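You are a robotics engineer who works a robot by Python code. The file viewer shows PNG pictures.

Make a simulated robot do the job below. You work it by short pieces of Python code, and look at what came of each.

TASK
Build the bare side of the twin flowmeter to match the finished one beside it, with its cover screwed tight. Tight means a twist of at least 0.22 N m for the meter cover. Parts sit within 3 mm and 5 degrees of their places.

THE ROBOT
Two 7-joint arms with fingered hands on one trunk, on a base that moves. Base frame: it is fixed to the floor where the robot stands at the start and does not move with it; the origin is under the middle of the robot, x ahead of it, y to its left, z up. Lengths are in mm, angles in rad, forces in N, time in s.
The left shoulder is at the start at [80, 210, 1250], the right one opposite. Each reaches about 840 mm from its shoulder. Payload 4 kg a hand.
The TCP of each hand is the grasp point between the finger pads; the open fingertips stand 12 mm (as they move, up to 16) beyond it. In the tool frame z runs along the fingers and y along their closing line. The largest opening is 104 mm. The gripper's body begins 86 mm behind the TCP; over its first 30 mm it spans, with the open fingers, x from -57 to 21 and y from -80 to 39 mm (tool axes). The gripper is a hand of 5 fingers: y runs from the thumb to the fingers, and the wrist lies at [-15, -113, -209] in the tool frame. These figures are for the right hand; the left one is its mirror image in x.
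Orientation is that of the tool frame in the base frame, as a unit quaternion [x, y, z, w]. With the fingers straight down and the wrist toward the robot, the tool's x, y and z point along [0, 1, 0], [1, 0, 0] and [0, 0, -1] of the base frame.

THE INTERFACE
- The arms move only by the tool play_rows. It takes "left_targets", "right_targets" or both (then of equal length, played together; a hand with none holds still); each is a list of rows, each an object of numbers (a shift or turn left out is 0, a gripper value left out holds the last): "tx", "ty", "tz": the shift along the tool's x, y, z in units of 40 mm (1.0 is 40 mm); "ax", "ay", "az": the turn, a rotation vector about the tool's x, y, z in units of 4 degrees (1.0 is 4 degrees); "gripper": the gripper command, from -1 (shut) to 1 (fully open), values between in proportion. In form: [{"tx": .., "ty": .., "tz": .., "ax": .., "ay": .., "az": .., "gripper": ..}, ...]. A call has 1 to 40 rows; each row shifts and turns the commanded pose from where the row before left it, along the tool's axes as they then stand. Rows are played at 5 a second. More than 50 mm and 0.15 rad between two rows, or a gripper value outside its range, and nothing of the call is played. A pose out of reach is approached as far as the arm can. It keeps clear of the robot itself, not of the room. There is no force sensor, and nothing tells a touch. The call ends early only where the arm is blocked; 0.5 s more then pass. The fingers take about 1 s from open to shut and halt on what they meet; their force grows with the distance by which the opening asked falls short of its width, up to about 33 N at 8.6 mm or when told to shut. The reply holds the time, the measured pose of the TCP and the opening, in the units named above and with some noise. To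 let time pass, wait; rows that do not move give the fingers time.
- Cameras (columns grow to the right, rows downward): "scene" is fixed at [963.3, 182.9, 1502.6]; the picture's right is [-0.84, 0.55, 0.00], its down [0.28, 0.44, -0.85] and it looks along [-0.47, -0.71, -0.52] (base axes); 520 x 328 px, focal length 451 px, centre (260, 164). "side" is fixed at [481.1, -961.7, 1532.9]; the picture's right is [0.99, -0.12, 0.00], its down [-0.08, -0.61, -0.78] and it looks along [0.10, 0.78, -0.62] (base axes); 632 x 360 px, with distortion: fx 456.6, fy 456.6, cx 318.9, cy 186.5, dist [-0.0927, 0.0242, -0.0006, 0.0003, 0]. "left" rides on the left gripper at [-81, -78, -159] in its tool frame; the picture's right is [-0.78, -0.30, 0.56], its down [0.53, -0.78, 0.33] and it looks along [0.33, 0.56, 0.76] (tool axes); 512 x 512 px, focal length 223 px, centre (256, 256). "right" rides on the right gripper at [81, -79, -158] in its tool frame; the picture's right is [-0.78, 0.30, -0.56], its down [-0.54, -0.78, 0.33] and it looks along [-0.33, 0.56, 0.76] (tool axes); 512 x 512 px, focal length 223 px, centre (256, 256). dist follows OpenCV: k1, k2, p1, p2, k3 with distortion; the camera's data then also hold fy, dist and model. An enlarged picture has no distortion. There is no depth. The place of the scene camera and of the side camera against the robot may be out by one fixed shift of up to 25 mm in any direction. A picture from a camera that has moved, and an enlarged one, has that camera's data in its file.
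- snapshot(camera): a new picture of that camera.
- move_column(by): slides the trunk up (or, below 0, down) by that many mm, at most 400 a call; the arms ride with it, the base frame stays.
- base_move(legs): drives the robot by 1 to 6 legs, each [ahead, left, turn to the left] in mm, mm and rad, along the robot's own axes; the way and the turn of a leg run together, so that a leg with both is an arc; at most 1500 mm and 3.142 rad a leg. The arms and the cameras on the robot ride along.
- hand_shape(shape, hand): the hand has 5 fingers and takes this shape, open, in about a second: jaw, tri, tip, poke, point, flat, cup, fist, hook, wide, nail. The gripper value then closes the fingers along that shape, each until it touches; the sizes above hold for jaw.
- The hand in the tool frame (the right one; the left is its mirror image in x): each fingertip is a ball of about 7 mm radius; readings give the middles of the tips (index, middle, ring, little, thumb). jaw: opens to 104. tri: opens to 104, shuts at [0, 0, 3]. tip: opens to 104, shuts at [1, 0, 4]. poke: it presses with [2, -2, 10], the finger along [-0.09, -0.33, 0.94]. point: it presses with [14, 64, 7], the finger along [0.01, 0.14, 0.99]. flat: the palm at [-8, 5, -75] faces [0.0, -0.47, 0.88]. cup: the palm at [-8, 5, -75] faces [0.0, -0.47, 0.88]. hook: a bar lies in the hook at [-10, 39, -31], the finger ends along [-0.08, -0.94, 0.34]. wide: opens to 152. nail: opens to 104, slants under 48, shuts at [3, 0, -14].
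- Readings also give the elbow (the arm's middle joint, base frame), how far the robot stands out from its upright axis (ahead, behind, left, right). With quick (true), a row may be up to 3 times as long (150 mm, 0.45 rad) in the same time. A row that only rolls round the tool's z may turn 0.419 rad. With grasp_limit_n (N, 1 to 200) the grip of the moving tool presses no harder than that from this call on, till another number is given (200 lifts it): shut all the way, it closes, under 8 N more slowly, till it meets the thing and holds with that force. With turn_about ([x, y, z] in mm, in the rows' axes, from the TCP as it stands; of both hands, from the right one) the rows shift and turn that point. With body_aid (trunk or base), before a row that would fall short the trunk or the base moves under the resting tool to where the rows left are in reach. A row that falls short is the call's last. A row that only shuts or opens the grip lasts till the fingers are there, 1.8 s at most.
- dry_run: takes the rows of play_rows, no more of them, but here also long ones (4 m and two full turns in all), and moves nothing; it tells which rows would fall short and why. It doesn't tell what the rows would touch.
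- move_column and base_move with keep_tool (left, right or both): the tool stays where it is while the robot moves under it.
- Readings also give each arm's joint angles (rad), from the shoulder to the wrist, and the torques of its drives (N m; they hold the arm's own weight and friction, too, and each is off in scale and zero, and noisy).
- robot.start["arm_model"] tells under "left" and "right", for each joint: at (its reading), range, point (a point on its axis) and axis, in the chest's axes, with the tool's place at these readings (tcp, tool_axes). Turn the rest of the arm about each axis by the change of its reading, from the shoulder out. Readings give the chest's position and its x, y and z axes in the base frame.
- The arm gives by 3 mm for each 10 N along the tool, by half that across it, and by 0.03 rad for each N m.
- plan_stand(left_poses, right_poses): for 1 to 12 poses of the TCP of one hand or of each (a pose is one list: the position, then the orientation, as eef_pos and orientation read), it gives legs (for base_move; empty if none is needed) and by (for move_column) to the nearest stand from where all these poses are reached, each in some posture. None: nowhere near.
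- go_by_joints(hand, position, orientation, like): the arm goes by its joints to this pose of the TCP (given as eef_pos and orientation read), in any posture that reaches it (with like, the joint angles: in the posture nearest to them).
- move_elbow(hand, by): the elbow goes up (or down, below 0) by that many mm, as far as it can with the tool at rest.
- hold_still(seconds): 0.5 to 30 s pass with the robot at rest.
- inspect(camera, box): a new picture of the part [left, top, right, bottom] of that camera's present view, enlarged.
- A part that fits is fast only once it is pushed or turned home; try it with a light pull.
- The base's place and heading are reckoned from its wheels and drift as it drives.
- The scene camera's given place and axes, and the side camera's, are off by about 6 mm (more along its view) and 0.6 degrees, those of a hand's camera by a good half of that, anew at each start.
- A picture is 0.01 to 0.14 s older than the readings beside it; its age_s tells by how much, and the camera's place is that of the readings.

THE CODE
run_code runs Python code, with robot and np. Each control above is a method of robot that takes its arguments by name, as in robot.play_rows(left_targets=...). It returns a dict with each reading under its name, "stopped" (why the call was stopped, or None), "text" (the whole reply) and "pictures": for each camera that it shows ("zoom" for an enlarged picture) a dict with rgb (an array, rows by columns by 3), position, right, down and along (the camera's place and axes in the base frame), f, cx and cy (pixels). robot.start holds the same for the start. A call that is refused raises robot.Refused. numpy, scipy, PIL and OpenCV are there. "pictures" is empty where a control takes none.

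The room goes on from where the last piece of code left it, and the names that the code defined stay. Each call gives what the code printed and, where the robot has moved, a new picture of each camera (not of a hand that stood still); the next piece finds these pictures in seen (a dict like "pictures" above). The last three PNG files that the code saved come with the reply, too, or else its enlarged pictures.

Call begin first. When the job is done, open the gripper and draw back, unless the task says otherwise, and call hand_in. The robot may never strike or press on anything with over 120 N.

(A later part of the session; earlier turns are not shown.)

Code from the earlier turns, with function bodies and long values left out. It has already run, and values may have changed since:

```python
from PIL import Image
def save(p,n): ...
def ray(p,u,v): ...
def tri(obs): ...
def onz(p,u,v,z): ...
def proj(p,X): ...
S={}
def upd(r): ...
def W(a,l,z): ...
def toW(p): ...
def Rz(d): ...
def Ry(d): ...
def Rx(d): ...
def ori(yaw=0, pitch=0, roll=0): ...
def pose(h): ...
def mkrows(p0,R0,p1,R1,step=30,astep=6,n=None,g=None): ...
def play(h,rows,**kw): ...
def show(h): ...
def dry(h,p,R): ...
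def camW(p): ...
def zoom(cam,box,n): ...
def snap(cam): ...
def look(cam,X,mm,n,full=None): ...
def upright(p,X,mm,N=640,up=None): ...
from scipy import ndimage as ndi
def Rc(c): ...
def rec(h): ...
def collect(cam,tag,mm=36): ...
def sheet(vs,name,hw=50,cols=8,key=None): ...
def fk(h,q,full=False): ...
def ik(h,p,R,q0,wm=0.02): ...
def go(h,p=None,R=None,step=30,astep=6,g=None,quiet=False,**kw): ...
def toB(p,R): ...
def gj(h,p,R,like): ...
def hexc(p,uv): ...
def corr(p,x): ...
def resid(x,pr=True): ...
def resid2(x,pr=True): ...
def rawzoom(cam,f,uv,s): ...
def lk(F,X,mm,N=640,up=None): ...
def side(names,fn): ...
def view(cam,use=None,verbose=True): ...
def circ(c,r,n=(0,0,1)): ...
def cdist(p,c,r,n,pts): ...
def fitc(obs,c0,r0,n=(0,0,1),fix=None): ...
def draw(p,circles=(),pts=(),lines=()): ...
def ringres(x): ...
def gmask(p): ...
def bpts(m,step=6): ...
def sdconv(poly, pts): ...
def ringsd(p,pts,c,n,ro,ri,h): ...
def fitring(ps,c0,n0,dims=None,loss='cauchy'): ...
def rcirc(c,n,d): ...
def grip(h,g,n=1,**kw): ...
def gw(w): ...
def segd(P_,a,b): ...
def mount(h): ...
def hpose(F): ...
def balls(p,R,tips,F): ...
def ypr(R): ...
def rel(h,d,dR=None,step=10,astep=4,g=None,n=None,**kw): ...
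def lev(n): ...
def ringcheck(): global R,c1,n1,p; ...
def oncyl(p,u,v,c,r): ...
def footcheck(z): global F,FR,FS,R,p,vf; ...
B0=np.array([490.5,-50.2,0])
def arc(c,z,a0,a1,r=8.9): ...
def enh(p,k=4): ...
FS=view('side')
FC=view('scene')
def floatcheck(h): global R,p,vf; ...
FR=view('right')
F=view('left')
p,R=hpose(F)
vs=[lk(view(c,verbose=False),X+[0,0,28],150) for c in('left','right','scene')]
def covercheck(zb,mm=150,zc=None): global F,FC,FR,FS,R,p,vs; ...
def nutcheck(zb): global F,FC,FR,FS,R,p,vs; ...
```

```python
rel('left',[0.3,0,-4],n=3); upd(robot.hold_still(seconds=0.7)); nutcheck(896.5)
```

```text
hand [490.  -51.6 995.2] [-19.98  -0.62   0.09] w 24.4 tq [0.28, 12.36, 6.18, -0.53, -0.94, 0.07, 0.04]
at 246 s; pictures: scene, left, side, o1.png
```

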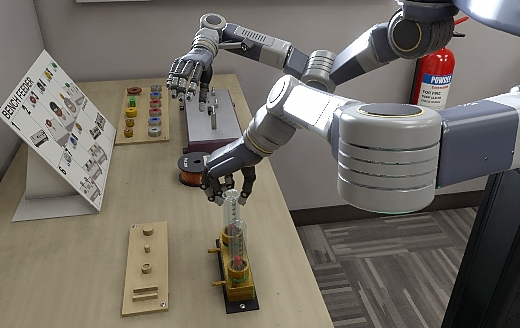

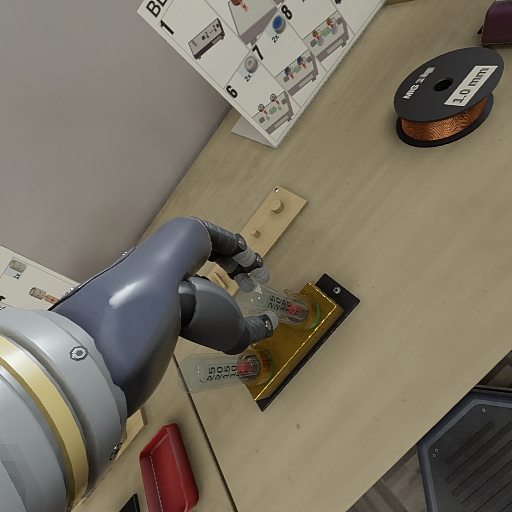

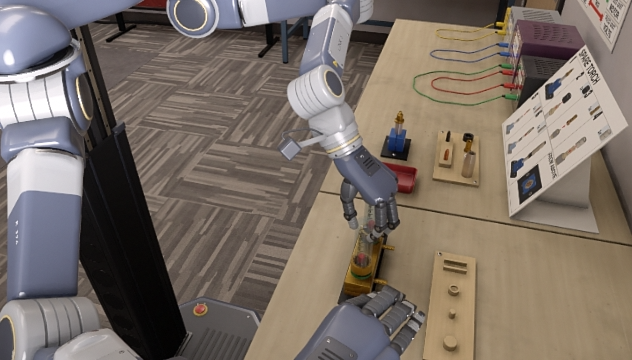

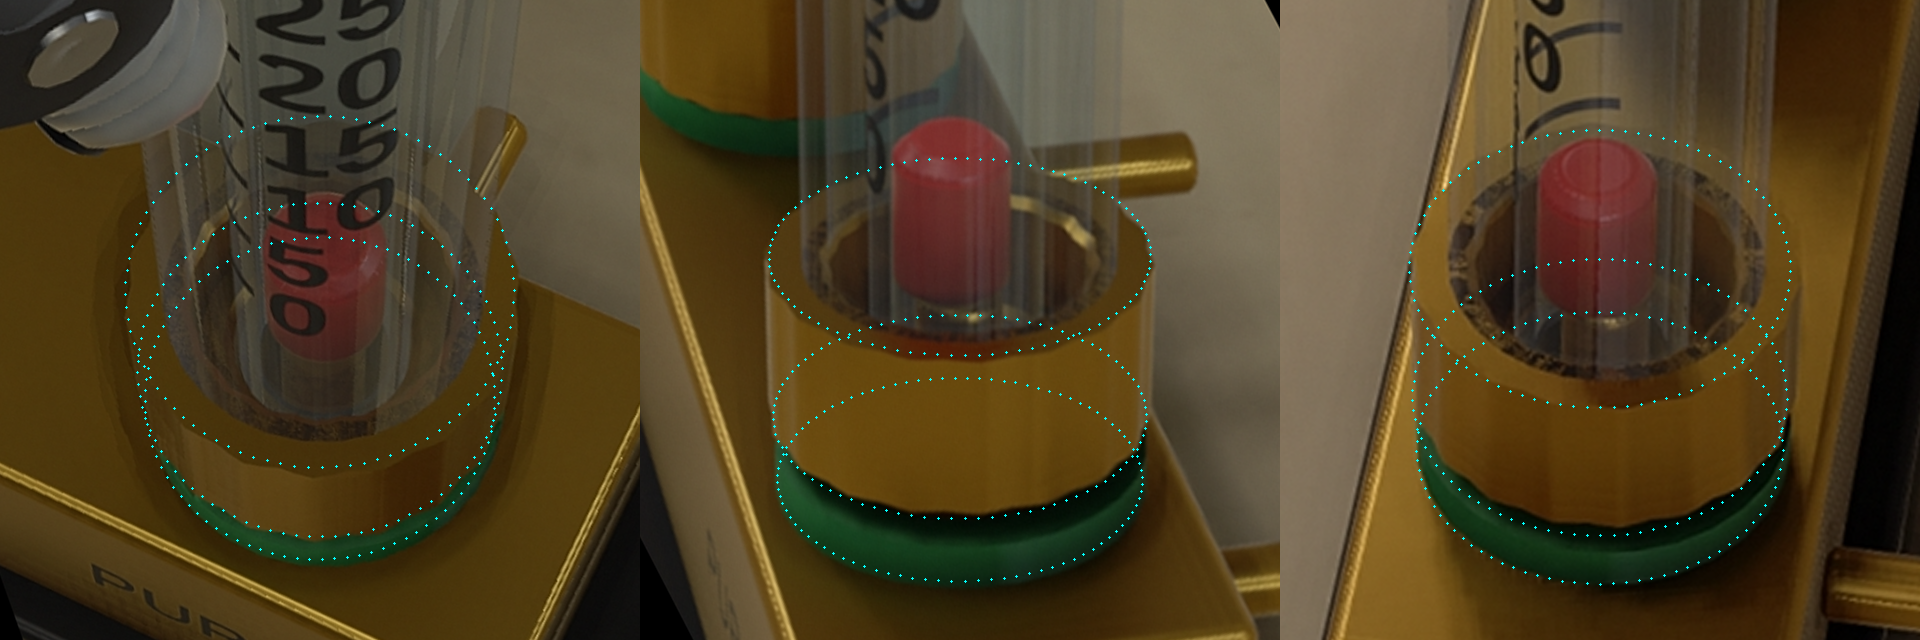

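```python
rel('left',[0,0.5,-2],n=2); upd(robot.hold_still(seconds=0.7)); nutcheck(896.5)
```

```text
hand [490.1 -51.1 995.2] [-2.011e+01 -5.900e-01 -2.000e-02] w 24.9 tq [0.8, 11.33, 4.28, -0.75, -0.59, -0.36, -0.04]
at 248 s; pictures: scene, side, o1.png
```

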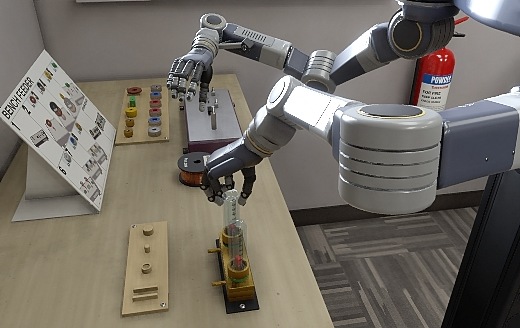

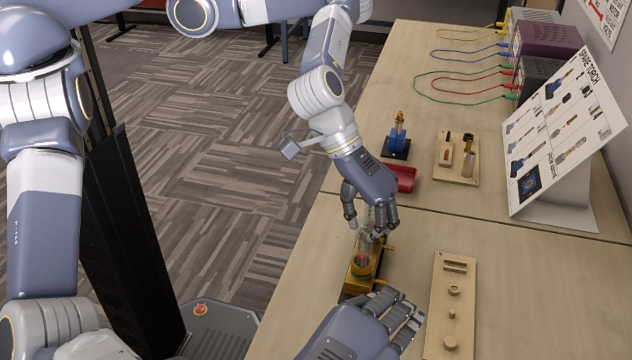

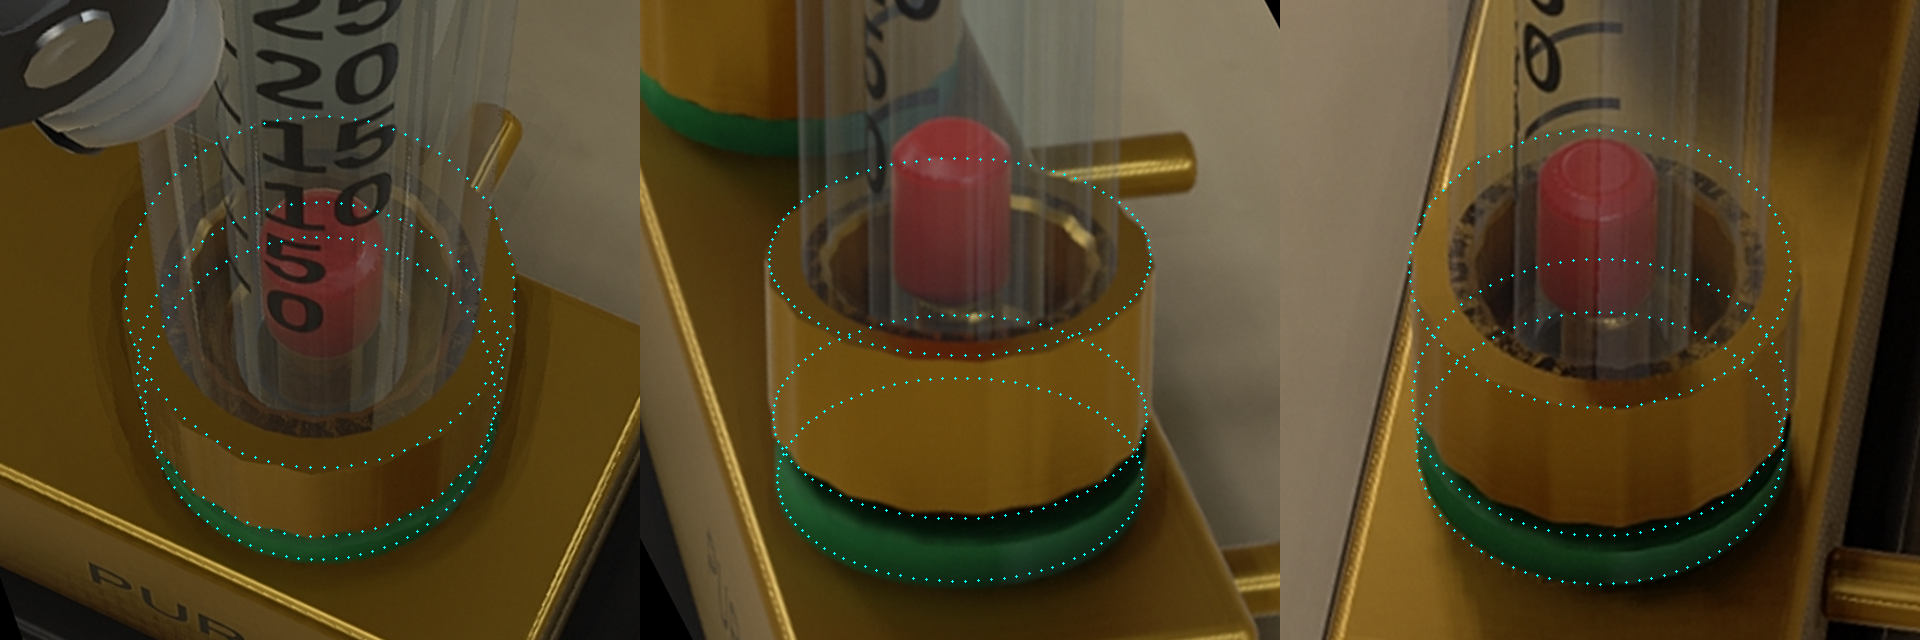

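```python
FRs=FR; FSs=FS
def strip():
    # fixed-geometry close-ups of the nut from the right hand (at rest) and side cameras
    a=lk(FRs,B0+[0,0,902],52,N=480); b=lk(FSs,B0+[0,0,902],52,N=480); return a,b
def turn(deg,dz=0,astep=3,**kw):
    r=rel('left',[0,0,dz],dR=Rz(deg),astep=astep,**kw); return r
LOG=[]
def state(tag):
    a,b=strip(); p,R=pose('left'); LOG.append((tag,a,b,p,ypr(R),S['left_joint torques'],S['left_joint angles'],S['left_fingertips']))
    print(tag,p.round(1),ypr(R),'w',S['left_width'],'tq',S['left_joint torques'],'q6',S['left_joint angles'][5],'tips',[S['left_fingertips'][i] for i in(0,1,4)])
def film(n,fn='o1.png'):
    Image.fromarray(np.vstack([np.hstack([draw(l[k],[(B0+[0,0,893.7],19.5)])['rgb'] for l in LOG[-n:]]) for k in(1,2)])).save(fn)
state('0')
for i in range(3):
    turn(-12,-0.1); upd(robot.hold_still(seconds=0.5)); state(str(i+1))
film(4)
```

```text
0 [489.9 -50.1 995. ] [-2.007e+01 -6.200e-01  1.000e-02] w 24.9 tq [0.8, 11.33, 4.28, -0.75, -0.59, -0.36, -0.04] q6 -1.098 tips [[-8.9, 19.4, 4.4], [9.4, 19.1, 2.8], [0.4, -19.3, 2.9]]
1 [490.  -49.6 995.1] [-31.78  -0.65  -0.16] w 24.9 tq [0.59, 11.49, 4.64, -0.79, -0.65, -0.17, -0.05] q6 -0.953 tips [[-7.4, 18.6, 4.2], [7.7, 20.3, 2.9], [0.4, -19.3, 2.9]]
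2 [490.1 -50.4 994.6] [-4.396e+01 -4.700e-01 -2.000e-02] w 24.9 tq [0.68, 11.16, 5.27, -0.79, -0.61, 0.28, 0.02] q6 -0.822 tips [[-7.7, 19.5, 3.4], [8.8, 20.4, 3.0], [0.4, -19.3, 2.9]]
3 [489.8 -50.2 994.4] [-5.59e+01 -7.00e-01 -5.00e-02] w 24.9 tq [0.46, 11.41, 5.36, -0.89, -0.49, 0.38, 0.0] q6 -0.757 tips [[-7.7, 19.5, 3.4], [8.8, 20.4, 3.0], [0.4, -19.3, 2.9]]
at 253 s; pictures: scene, left, side, o1.png
```

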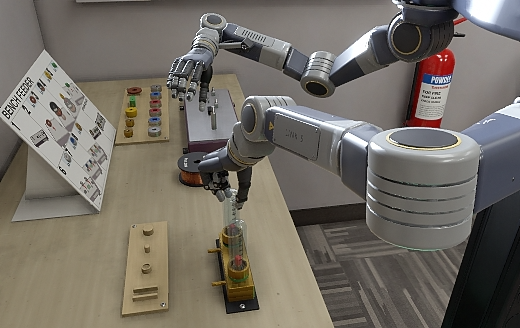

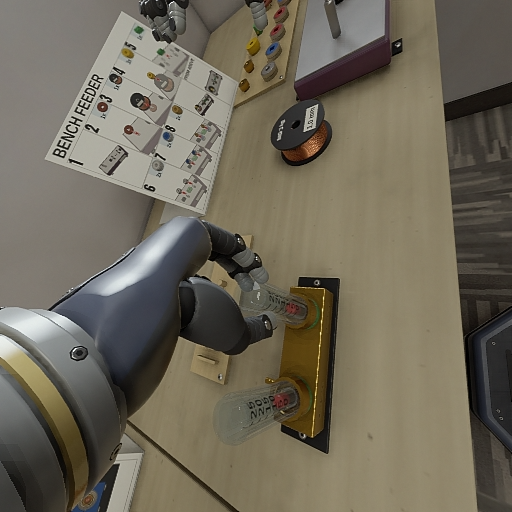

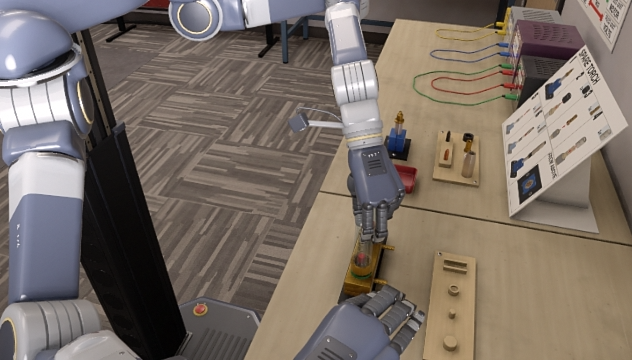

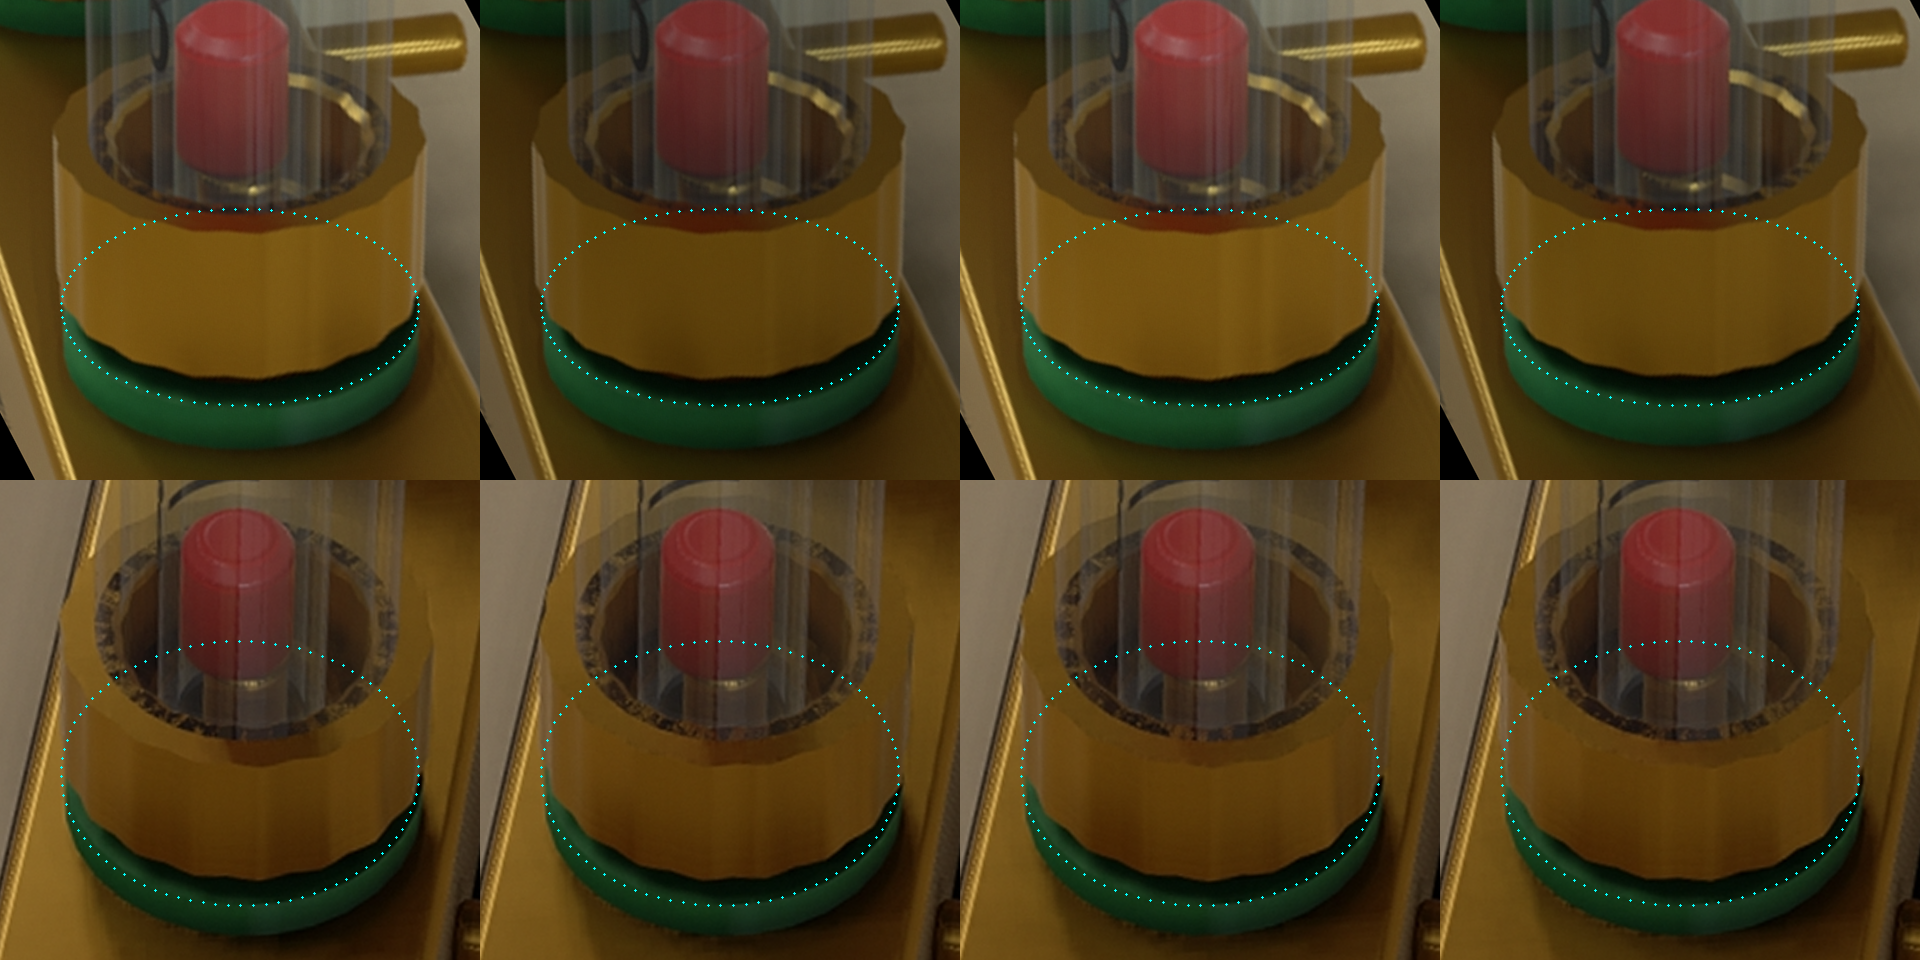

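```python
def nutmeas(p,c=B0,zlo=890,zhi=901,NF=16):
    az=np.arctan2(p['position'][1]-c[1],p['position'][0]-c[0]); th=az+np.radians(np.linspace(-56,56,113)); zz=np.arange(zlo,zhi,0.05)
    X=np.stack([c[0]+19.5*np.cos(th)[:,None]+0*zz,c[1]+19.5*np.sin(th)[:,None]+0*zz,zz+0*th[:,None]],-1)
    uv=proj(p,X.reshape(-1,3)); r=ndi.map_coordinates(ndi.gaussian_filter(p['rgb'][...,0].astype(float),1),[uv[:,1]-.5,uv[:,0]-.5],order=1).reshape(len(th),-1)
    g=ndi.gaussian_filter1d(np.log(r+15),4,axis=1,order=1); z=zz[g.argmax(1)]
    t=th-az; M=np.c_[np.ones_like(t),t,t**2,np.cos(NF*th),np.sin(NF*th)]; x=np.linalg.lstsq(M,z,rcond=None)[0]
    ph=(np.degrees(np.arctan2(-x[4],-x[3]))/NF)%(360/NF)
    return round(x[0],2),round(ph,1),round(np.hypot(x[3],x[4]),2),round((z-M@x).std(),2)
for NF in(14,15,16,17,18): print(NF,nutmeas(LOG[0][2],NF=NF))
for l in LOG: print(l[0],l[4][0],nutmeas(l[1]),nutmeas(l[2]))
def state(tag):
    a,b=strip(); p,R=pose('left'); LOG.append((tag,a,b,p,ypr(R),S['left_joint torques'],S['left_joint angles'],S['left_fingertips']))
    print(tag,p.round(1),'yaw',ypr(R)[0],'w',S['left_width'],'tq',S['left_joint torques'],'nut',[float(v) for v in nutmeas(a)[:2]],[float(v) for v in nutmeas(b)])
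def regrip(yaw,z,force):
    rel('left',[0,0,1.2],n=1); grip('left',gw(48),3)
    go('left',[490.3,-50.2,z],ori(yaw),astep=7,quiet=True); upd(robot.hold_still(seconds=0.5))
    F=view('left',verbose=False); p,R=hpose(F); d=np.array([490.3,-50.2,z])-p
    rel('left',d,dR=ori(yaw)@R.T,n=2); grip('left',gw(36),2)
    grip('left',-1,1,grasp_limit_n=7); grip('left',-1,3,grasp_limit_n=force)
regrip(20,994,14); state('regrip')
rel('left',[0,0,-1.2],n=1)
for i in range(3):
    turn(-25,-0.25); upd(robot.hold_still(seconds=0.5)); state('s2.%d'%i)
film(4)
```

```text
14 (np.float64(897.94), np.float64(18.6), np.float64(0.07), np.float64(0.23))
15 (np.float64(897.94), np.float64(22.7), np.float64(0.04), np.float64(0.24))
16 (np.float64(897.94), np.float64(16.7), np.float64(0.2), np.float64(0.19))
17 (np.float64(897.93), np.float64(11.0), np.float64(0.31), np.float64(0.1))
18 (np.float64(897.94), np.float64(6.0), np.float64(0.31), np.float64(0.09))
0 -20.07 (np.float64(897.03), np.float64(17.2), np.float64(0.12), np.float64(0.13)) (np.float64(897.94), np.float64(16.7), np.float64(0.2), np.float64(0.19))
1 -31.78 (np.float64(897.0), np.float64(3.8), np.float64(0.09), np.float64(0.13)) (np.float64(897.86), np.float64(3.8), np.float64(0.17), np.float64(0.21))
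2 -43.96 (np.float64(896.95), np.float64(14.0), np.float64(0.11), np.float64(0.12)) (np.float64(897.8), np.float64(13.2), np.float64(0.19), np.float64(0.19))
3 -55.9 (np.float64(897.38), np.float64(21.9), np.float64(0.13), np.float64(0.11)) (np.float64(897.79), np.float64(20.8), np.float64(0.21), np.float64(0.18))
regrip [491.  -50.7 994.5] yaw 20.29 w 23.8 tq [-0.42, 13.32, 5.46, 0.58, -0.51, -0.4, 0.05] nut [897.38, 21.4] [897.82, 20.7, 0.21, 0.18]
s2.0 [490.  -50.8 994.7] yaw -4.73 w 23.0 tq [-0.04, 11.91, 5.02, 0.05, -0.5, -0.27, 0.02] nut [897.26, 17.9] [897.7, 16.8, 0.19, 0.19]
s2.1 [489.7 -50.9 994.6] yaw -29.75 w 23.0 tq [-0.16, 11.47, 5.3, 0.05, -0.47, 0.05, 0.06] nut [897.11, 11.2] [897.53, 10.7, 0.19, 0.18]
s2.2 [489.4 -50.9 994.8] yaw -54.86 w 23.2 tq [0.21, 13.12, 6.68, -0.66, -0.56, 0.66, -0.02] nut [897.05, 4.3] [897.45, 3.4, 0.17, 0.22]
at 270 s; pictures: scene, side, o1.png
```

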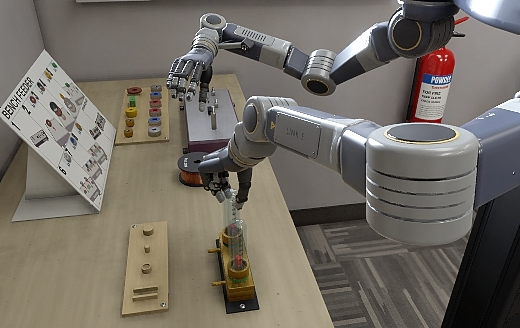

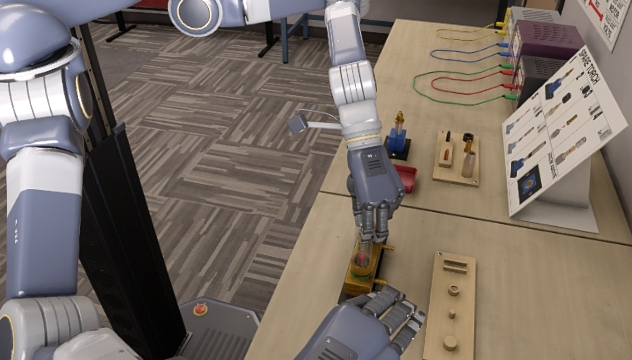

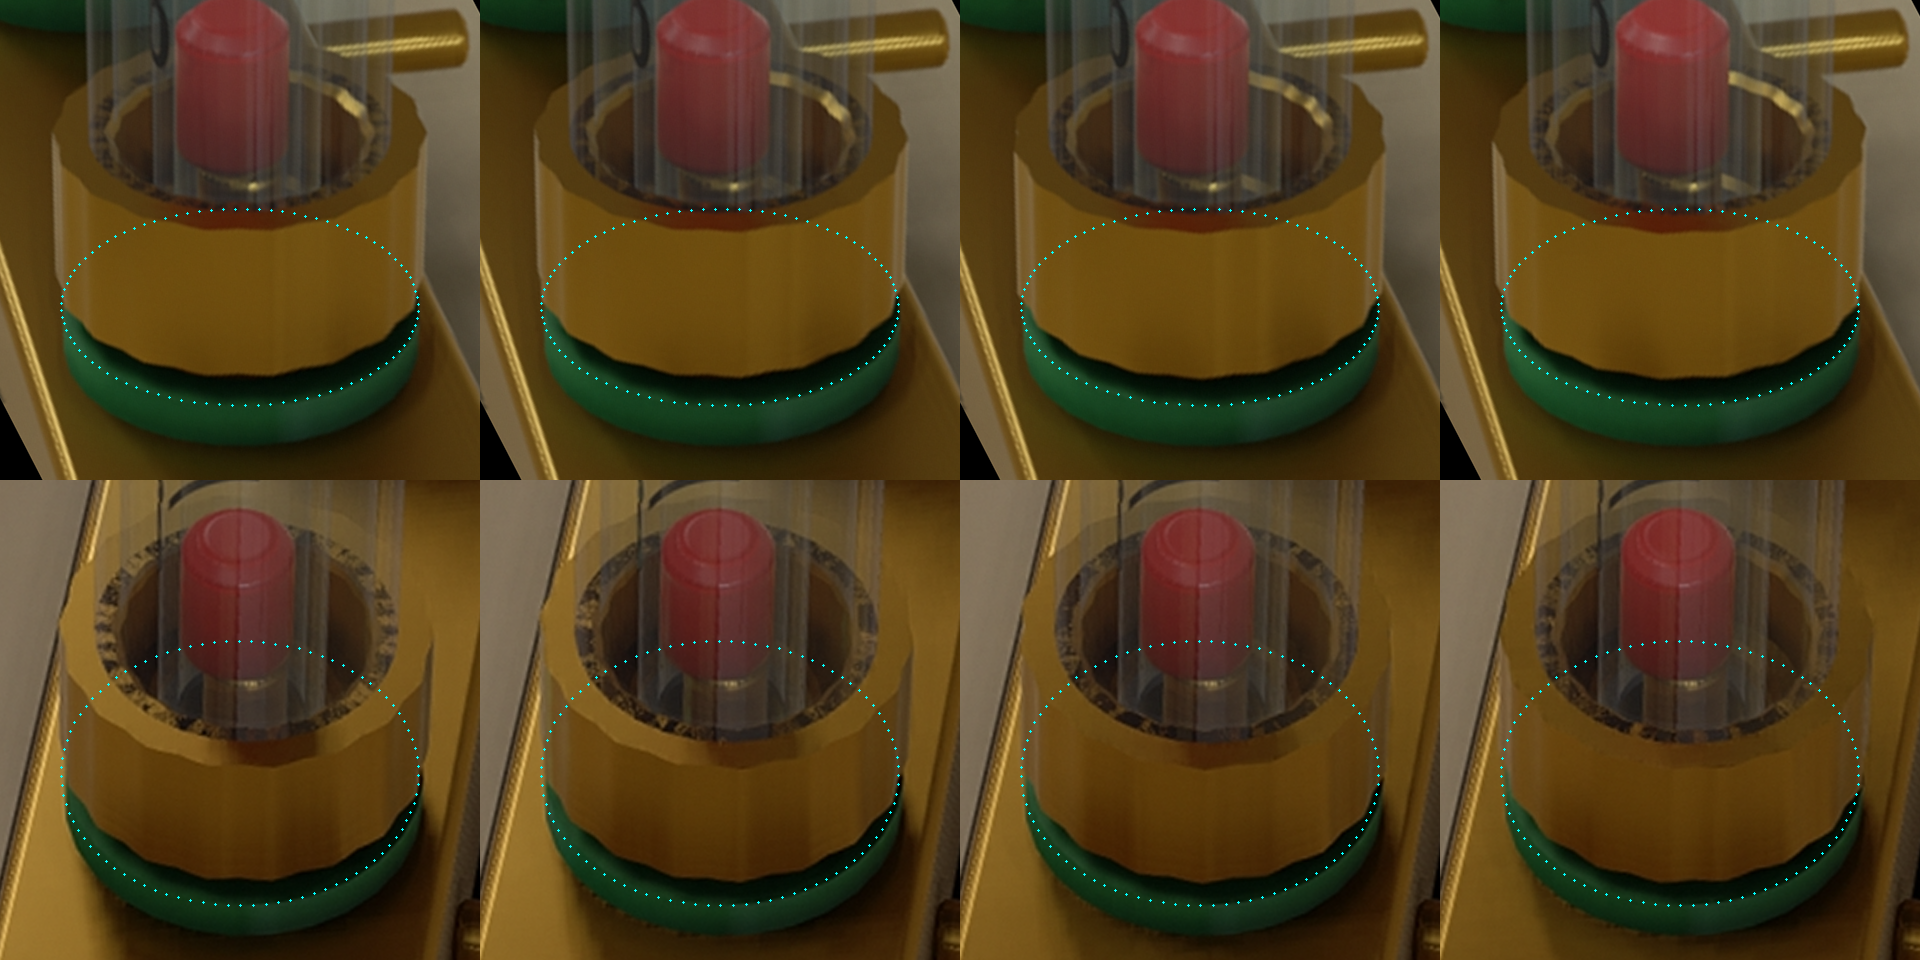

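```python
_nm=nutmeas
def nutmeas(p,**k): return _nm(p,NF=18,**k)
def stroke(tag,z,force,steps=3,deg=25):
    regrip(20,z,force); state(tag+' grip')
    rel('left',[0,0,-1.0],n=1)
    for i in range(steps):
        turn(-deg,-deg/360*2); upd(robot.hold_still(seconds=0.5)); state(tag+'.%d'%i)
for k in range(3): stroke('s%d'%(k+3),993.5-0.4*k,14)
film(4)
```

```text
s3 grip [490.1 -49.4 994.3] yaw 19.97 w 24.7 tq [-0.42, 13.59, 5.49, -0.31, -0.89, -0.33, 0.07] nut [897.06, 12.4] [897.44, 14.1, 0.33, 0.09]
s3.0 [490.4 -48.9 993.9] yaw -4.79 w 24.9 tq [0.39, 12.15, 5.21, -0.14, -0.8, -0.09, 0.1] nut [896.96, 8.6] [897.38, 10.4, 0.3, 0.11]
s3.1 [490.  -48.9 993.4] yaw -29.97 w 24.8 tq [0.16, 11.85, 5.62, -0.87, -0.86, 0.12, 0.07] nut [896.83, 1.4] [897.24, 3.0, 0.3, 0.09]
s3.2 [490.  -50.  992.2] yaw -54.97 w 24.9 tq [-1.26, 11.83, 7.2, -0.11, -0.2, 1.21, 0.1] nut [896.74, 18.2] [897.12, 19.9, 0.3, 0.08]
s4 grip [490.3 -51.5 993.1] yaw 20.13 w 22.3 tq [-0.29, 13.16, 5.47, 0.16, -0.9, -0.26, 0.06] nut [896.78, 18.1] [897.13, 19.9, 0.3, 0.08]
s4.0 [490.3 -51.4 992.6] yaw -4.47 w 22.8 tq [-0.5, 11.73, 5.28, -0.34, -0.78, 0.0, 0.04] nut [896.66, 13.8] [897.03, 15.4, 0.32, 0.08]
s4.1 [490.3 -51.3 992.6] yaw -29.86 w 22.0 tq [-0.32, 11.68, 5.48, 0.11, -0.46, 0.21, 0.06] nut [896.56, 8.3] [896.97, 9.9, 0.3, 0.11]
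s4.2 [491.  -50.9 992.8] yaw -54.52 w 22.3 tq [-0.45, 11.25, 5.26, 1.2, 0.21, 0.38, 0.06] nut [896.33, 3.7] [896.85, 5.2, 0.31, 0.09]
s5 grip [490.6 -51.2 992.5] yaw 20.21 w 24.6 tq [0.11, 14.43, 5.76, -0.42, -1.15, -0.46, 0.08] nut [896.44, 3.6] [896.88, 5.2, 0.31, 0.09]
s5.0 [490.7 -51.1 992.3] yaw -4.63 w 23.2 tq [0.66, 12.46, 5.34, -1.11, -0.97, -0.35, 0.03] nut [896.37, 19.4] [896.74, 1.0, 0.31, 0.08]
s5.1 [490.8 -50.9 992.3] yaw -29.86 w 22.9 tq [0.5, 12.89, 6.06, -0.82, -1.17, 0.17, 0.08] nut [896.24, 14.0] [896.62, 15.7, 0.32, 0.08]
s5.2 [491.  -49.2 992.1] yaw -54.86 w 22.8 tq [0.83, 12.96, 7.02, -1.51, -0.84, 0.95, -0.03] nut [896.15, 9.4] [896.55, 11.1, 0.32, 0.1]
at 322 s; pictures: scene, side, o1.png
```

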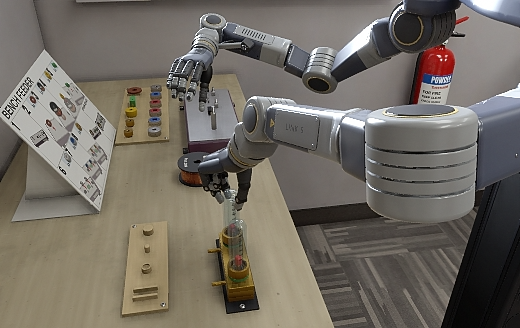

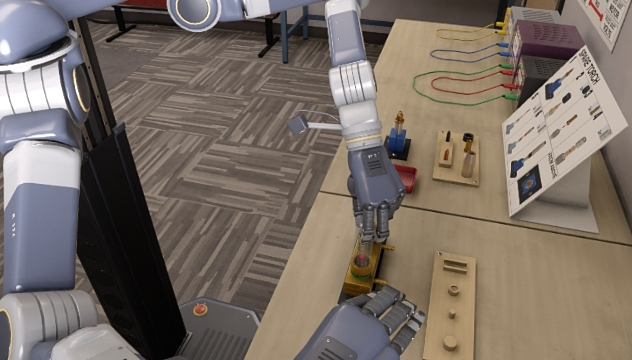

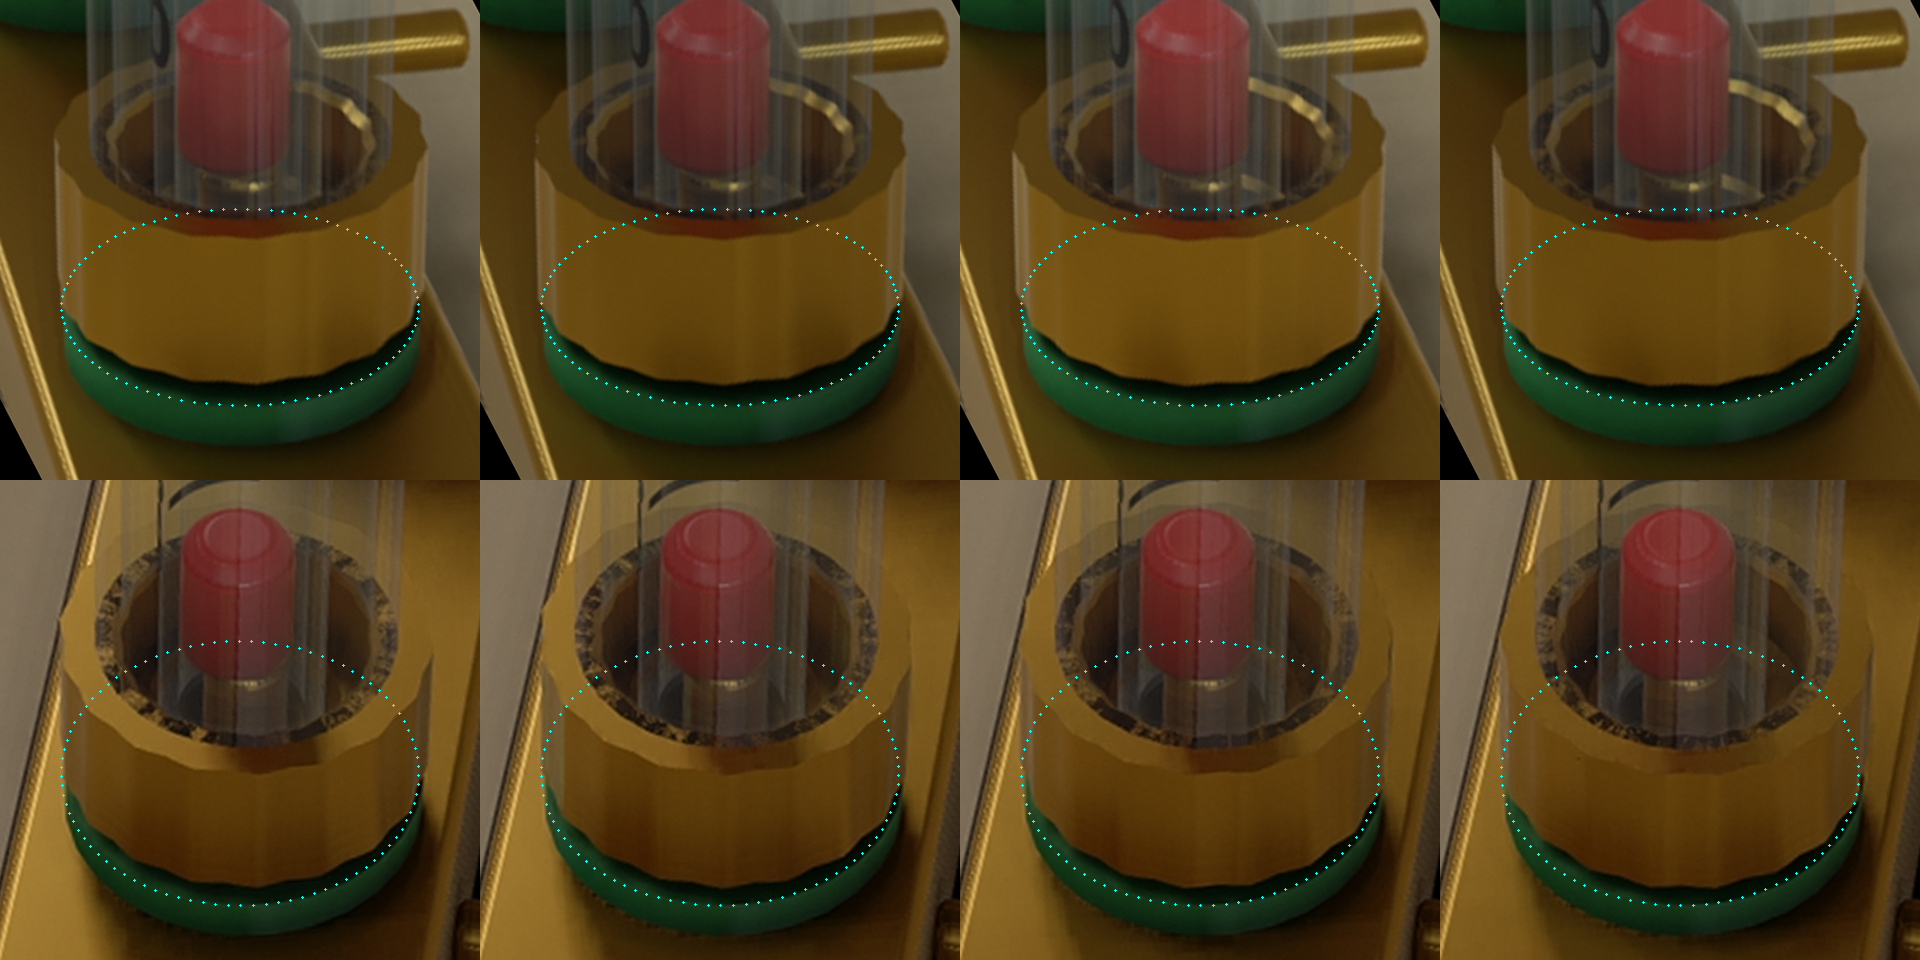

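```python
print(S['left_joint angles'])
fin=lk(FSs,np.array([488.9,39.5,902]),52,N=480); print('finished',nutmeas(fin,c=np.array([488.9,39.5,0])))
def phase(): return nutmeas(LOG[-1][2])[1]
def stroke2(tag,z,force,steps=5,deg=15):
    regrip(20,z,force); state(tag+' grip')
    rel('left',[0,0,-0.7],n=1)
    for i in range(steps):
        p0=phase(); turn(-deg,-deg/360*1.5,astep=4); upd(robot.hold_still(seconds=0.5)); state(tag+'.%d'%i)
        d=(p0-phase()+2.5)%20-2.5; print('   turned',round(d,1))
        if d<deg-5: return False
    return True
for k in range(4):
    if not stroke2('s%d'%(k+6),992.5-0.3*k,14): print('LAG'); break
print(S['left_joint angles'])
film(4)
```

```text
[0.335, 1.632, -1.861, 1.58, 1.365, -0.674, 0.421]
finished (np.float64(897.13), np.float64(19.2), np.float64(1.33), np.float64(2.63))
s6 grip [488.5 -49.8 992.8] yaw 19.73 w 24.7 tq [0.16, 13.77, 5.48, -0.36, -1.07, -0.35, 0.13] nut [896.16, 9.6] [896.56, 11.1, 0.32, 0.11]
s6.0 [490.4 -49.9 991.4] yaw 5.23 w 24.7 tq [-1.52, 12.73, 6.39, 0.46, -0.62, 0.39, 0.17] nut [894.83, 17.0] [896.46, 18.0, 0.31, 0.08]
   turned 13.1
s6.1 [490.7 -49.8 991.3] yaw -10.02 w 24.8 tq [-0.27, 12.59, 6.28, -0.4, -0.93, 0.07, 0.1] nut [894.77, 19.7] [896.39, 0.6, 0.31, 0.08]
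   turned 17.4
s6.2 [490.4 -49.1 992.1] yaw -24.53 w 25.0 tq [-1.11, 11.16, 6.47, 0.06, -0.49, 0.6, 0.17] nut [894.73, 7.5] [896.38, 8.2, 0.31, 0.1]
   turned 12.4
s6.3 [490.6 -49.  991.9] yaw -39.98 w 24.7 tq [-1.48, 10.99, 6.25, 0.38, -0.1, 0.95, 0.13] nut [894.72, 12.3] [896.27, 13.2, 0.33, 0.11]
   turned 15.0
s6.4 [490.6 -49.2 992.1] yaw -54.86 w 24.7 tq [-1.91, 11.54, 7.3, 1.07, 0.31, 1.18, 0.17] nut [894.61, 16.2] [896.2, 17.2, 0.32, 0.08]
   turned 16.0
s7 grip [489.7 -50.7 991.6] yaw 19.89 w 24.9 tq [-0.66, 13.53, 5.79, -0.24, -0.74, -0.26, 0.11] nut [894.66, 16.5] [896.22, 17.2, 0.33, 0.08]
s7.0 [490.5 -50.8 993. ] yaw 5.29 w 23.2 tq [-0.86, 12.91, 5.95, -0.62, -0.73, -0.06, 0.02] nut [894.55, 3.2] [896.18, 4.1, 0.31, 0.08]
   turned 13.1
s7.1 [490.7 -50.5 993.1] yaw -9.76 w 22.9 tq [0.02, 13.1, 6.14, -0.61, -1.05, -0.15, 0.03] nut [894.55, 7.9] [896.17, 8.5, 0.32, 0.11]
   turned 15.6
s7.2 [490.8 -50.4 992.9] yaw -24.75 w 23.9 tq [-0.37, 12.3, 5.88, -0.37, -0.71, 0.2, 0.08] nut [894.44, 12.9] [896.06, 13.6, 0.33, 0.1]
   turned 14.9
s7.3 [490.6 -50.  992.6] yaw -39.87 w 24.4 tq [-0.62, 11.3, 5.49, 0.64, -0.05, 0.35, 0.08] nut [894.39, 17.8] [895.98, 18.8, 0.32, 0.08]
   turned 14.8
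s7.4 [490.8 -50.3 992.6] yaw -54.86 w 23.3 tq [-1.0, 11.16, 6.17, 1.03, 0.09, 0.96, 0.17] nut [894.32, 1.7] [895.9, 2.5, 0.31, 0.08]
   turned 16.3
s8 grip [490.1 -51.  992.2] yaw 19.97 w 27.5 tq [-0.25, 13.74, 5.64, -0.11, -0.7, -0.38, 0.09] nut [894.31, 1.6] [895.92, 2.4, 0.31, 0.08]
s8.0 [489.2 -50.3 992.6] yaw 5.29 w 26.2 tq [-0.5, 12.4, 5.63, 0.02, -0.45, -0.31, 0.04] nut [894.34, 9.3] [895.93, 10.0, 0.31, 0.11]
   turned 12.4
s8.1 [489.5 -50.1 992.7] yaw -9.51 w 25.8 tq [-0.05, 12.81, 6.3, -0.53, -0.9, -0.07, 0.09] nut [894.13, 13.8] [895.83, 14.7, 0.33, 0.09]
   turned 15.3
s8.2 [489.4 -51.5 993. ] yaw -24.53 w 25.8 tq [-0.27, 12.44, 6.32, -0.6, -0.92, 0.37, 0.11] nut [894.14, 19.2] [895.75, 0.0, 0.32, 0.08]
   turned 14.7
s8.3 [489.5 -51.  993.1] yaw -39.62 w 25.4 tq [0.27, 12.85, 6.81, -1.39, -0.85, 0.48, 0.06] nut [894.05, 4.9] [895.72, 5.8, 0.32, 0.1]
   turned 14.2
s8.4 [489.6 -49.7 991.7] yaw -54.74 w 26.0 tq [0.36, 12.92, 6.92, -1.39, -0.56, 0.86, 0.03] nut [894.03, 10.1] [895.68, 10.7, 0.34, 0.19]
   turned 15.1
s9 grip [488.8 -49.8 991.1] yaw 19.89 w 23.9 tq [-0.86, 13.81, 5.83, -0.36, -0.58, -0.26, 0.1] nut [894.0, 9.6] [895.67, 10.3, 0.32, 0.12]
s9.0 [488.7 -50.  990.9] yaw 5.23 w 24.6 tq [-1.21, 12.53, 6.12, 0.68, -0.34, 0.08, 0.07] nut [893.87, 17.3] [895.59, 18.0, 0.32, 0.09]
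   turned 12.3
s9.1 [488.6 -49.6 991.4] yaw -9.76 w 24.5 tq [-1.42, 11.9, 6.6, 0.73, -0.35, 0.35, 0.02] nut [893.84, 0.8] [895.51, 1.6, 0.33, 0.08]
   turned 16.4
s9.2 [489.  -49.4 991.4] yaw -25.11 w 24.7 tq [-0.36, 12.5, 6.58, -0.67, -0.78, 0.41, 0.14] nut [893.85, 5.4] [895.48, 6.2, 0.33, 0.11]
   turned 15.4
s9.3 [490.4 -48.8 990. ] yaw -39.76 w 24.7 tq [-1.9, 11.47, 7.07, 0.64, -0.02, 1.19, 0.16] nut [893.78, 11.7] [895.41, 12.5, 0.35, 0.12]
   turned 13.7
s9.4 [490.7 -48.6 989.8] yaw -55.09 w 24.8 tq [-0.79, 11.38, 5.86, 0.53, 0.18, 0.53, 0.11] nut [893.76, 17.2] [895.32, 17.8, 0.35, 0.09]
   turned 14.7
[0.319, 1.731, -1.922, 1.593, 1.457, -0.609, 0.428]
at 395 s; pictures: scene, side, o1.png
```

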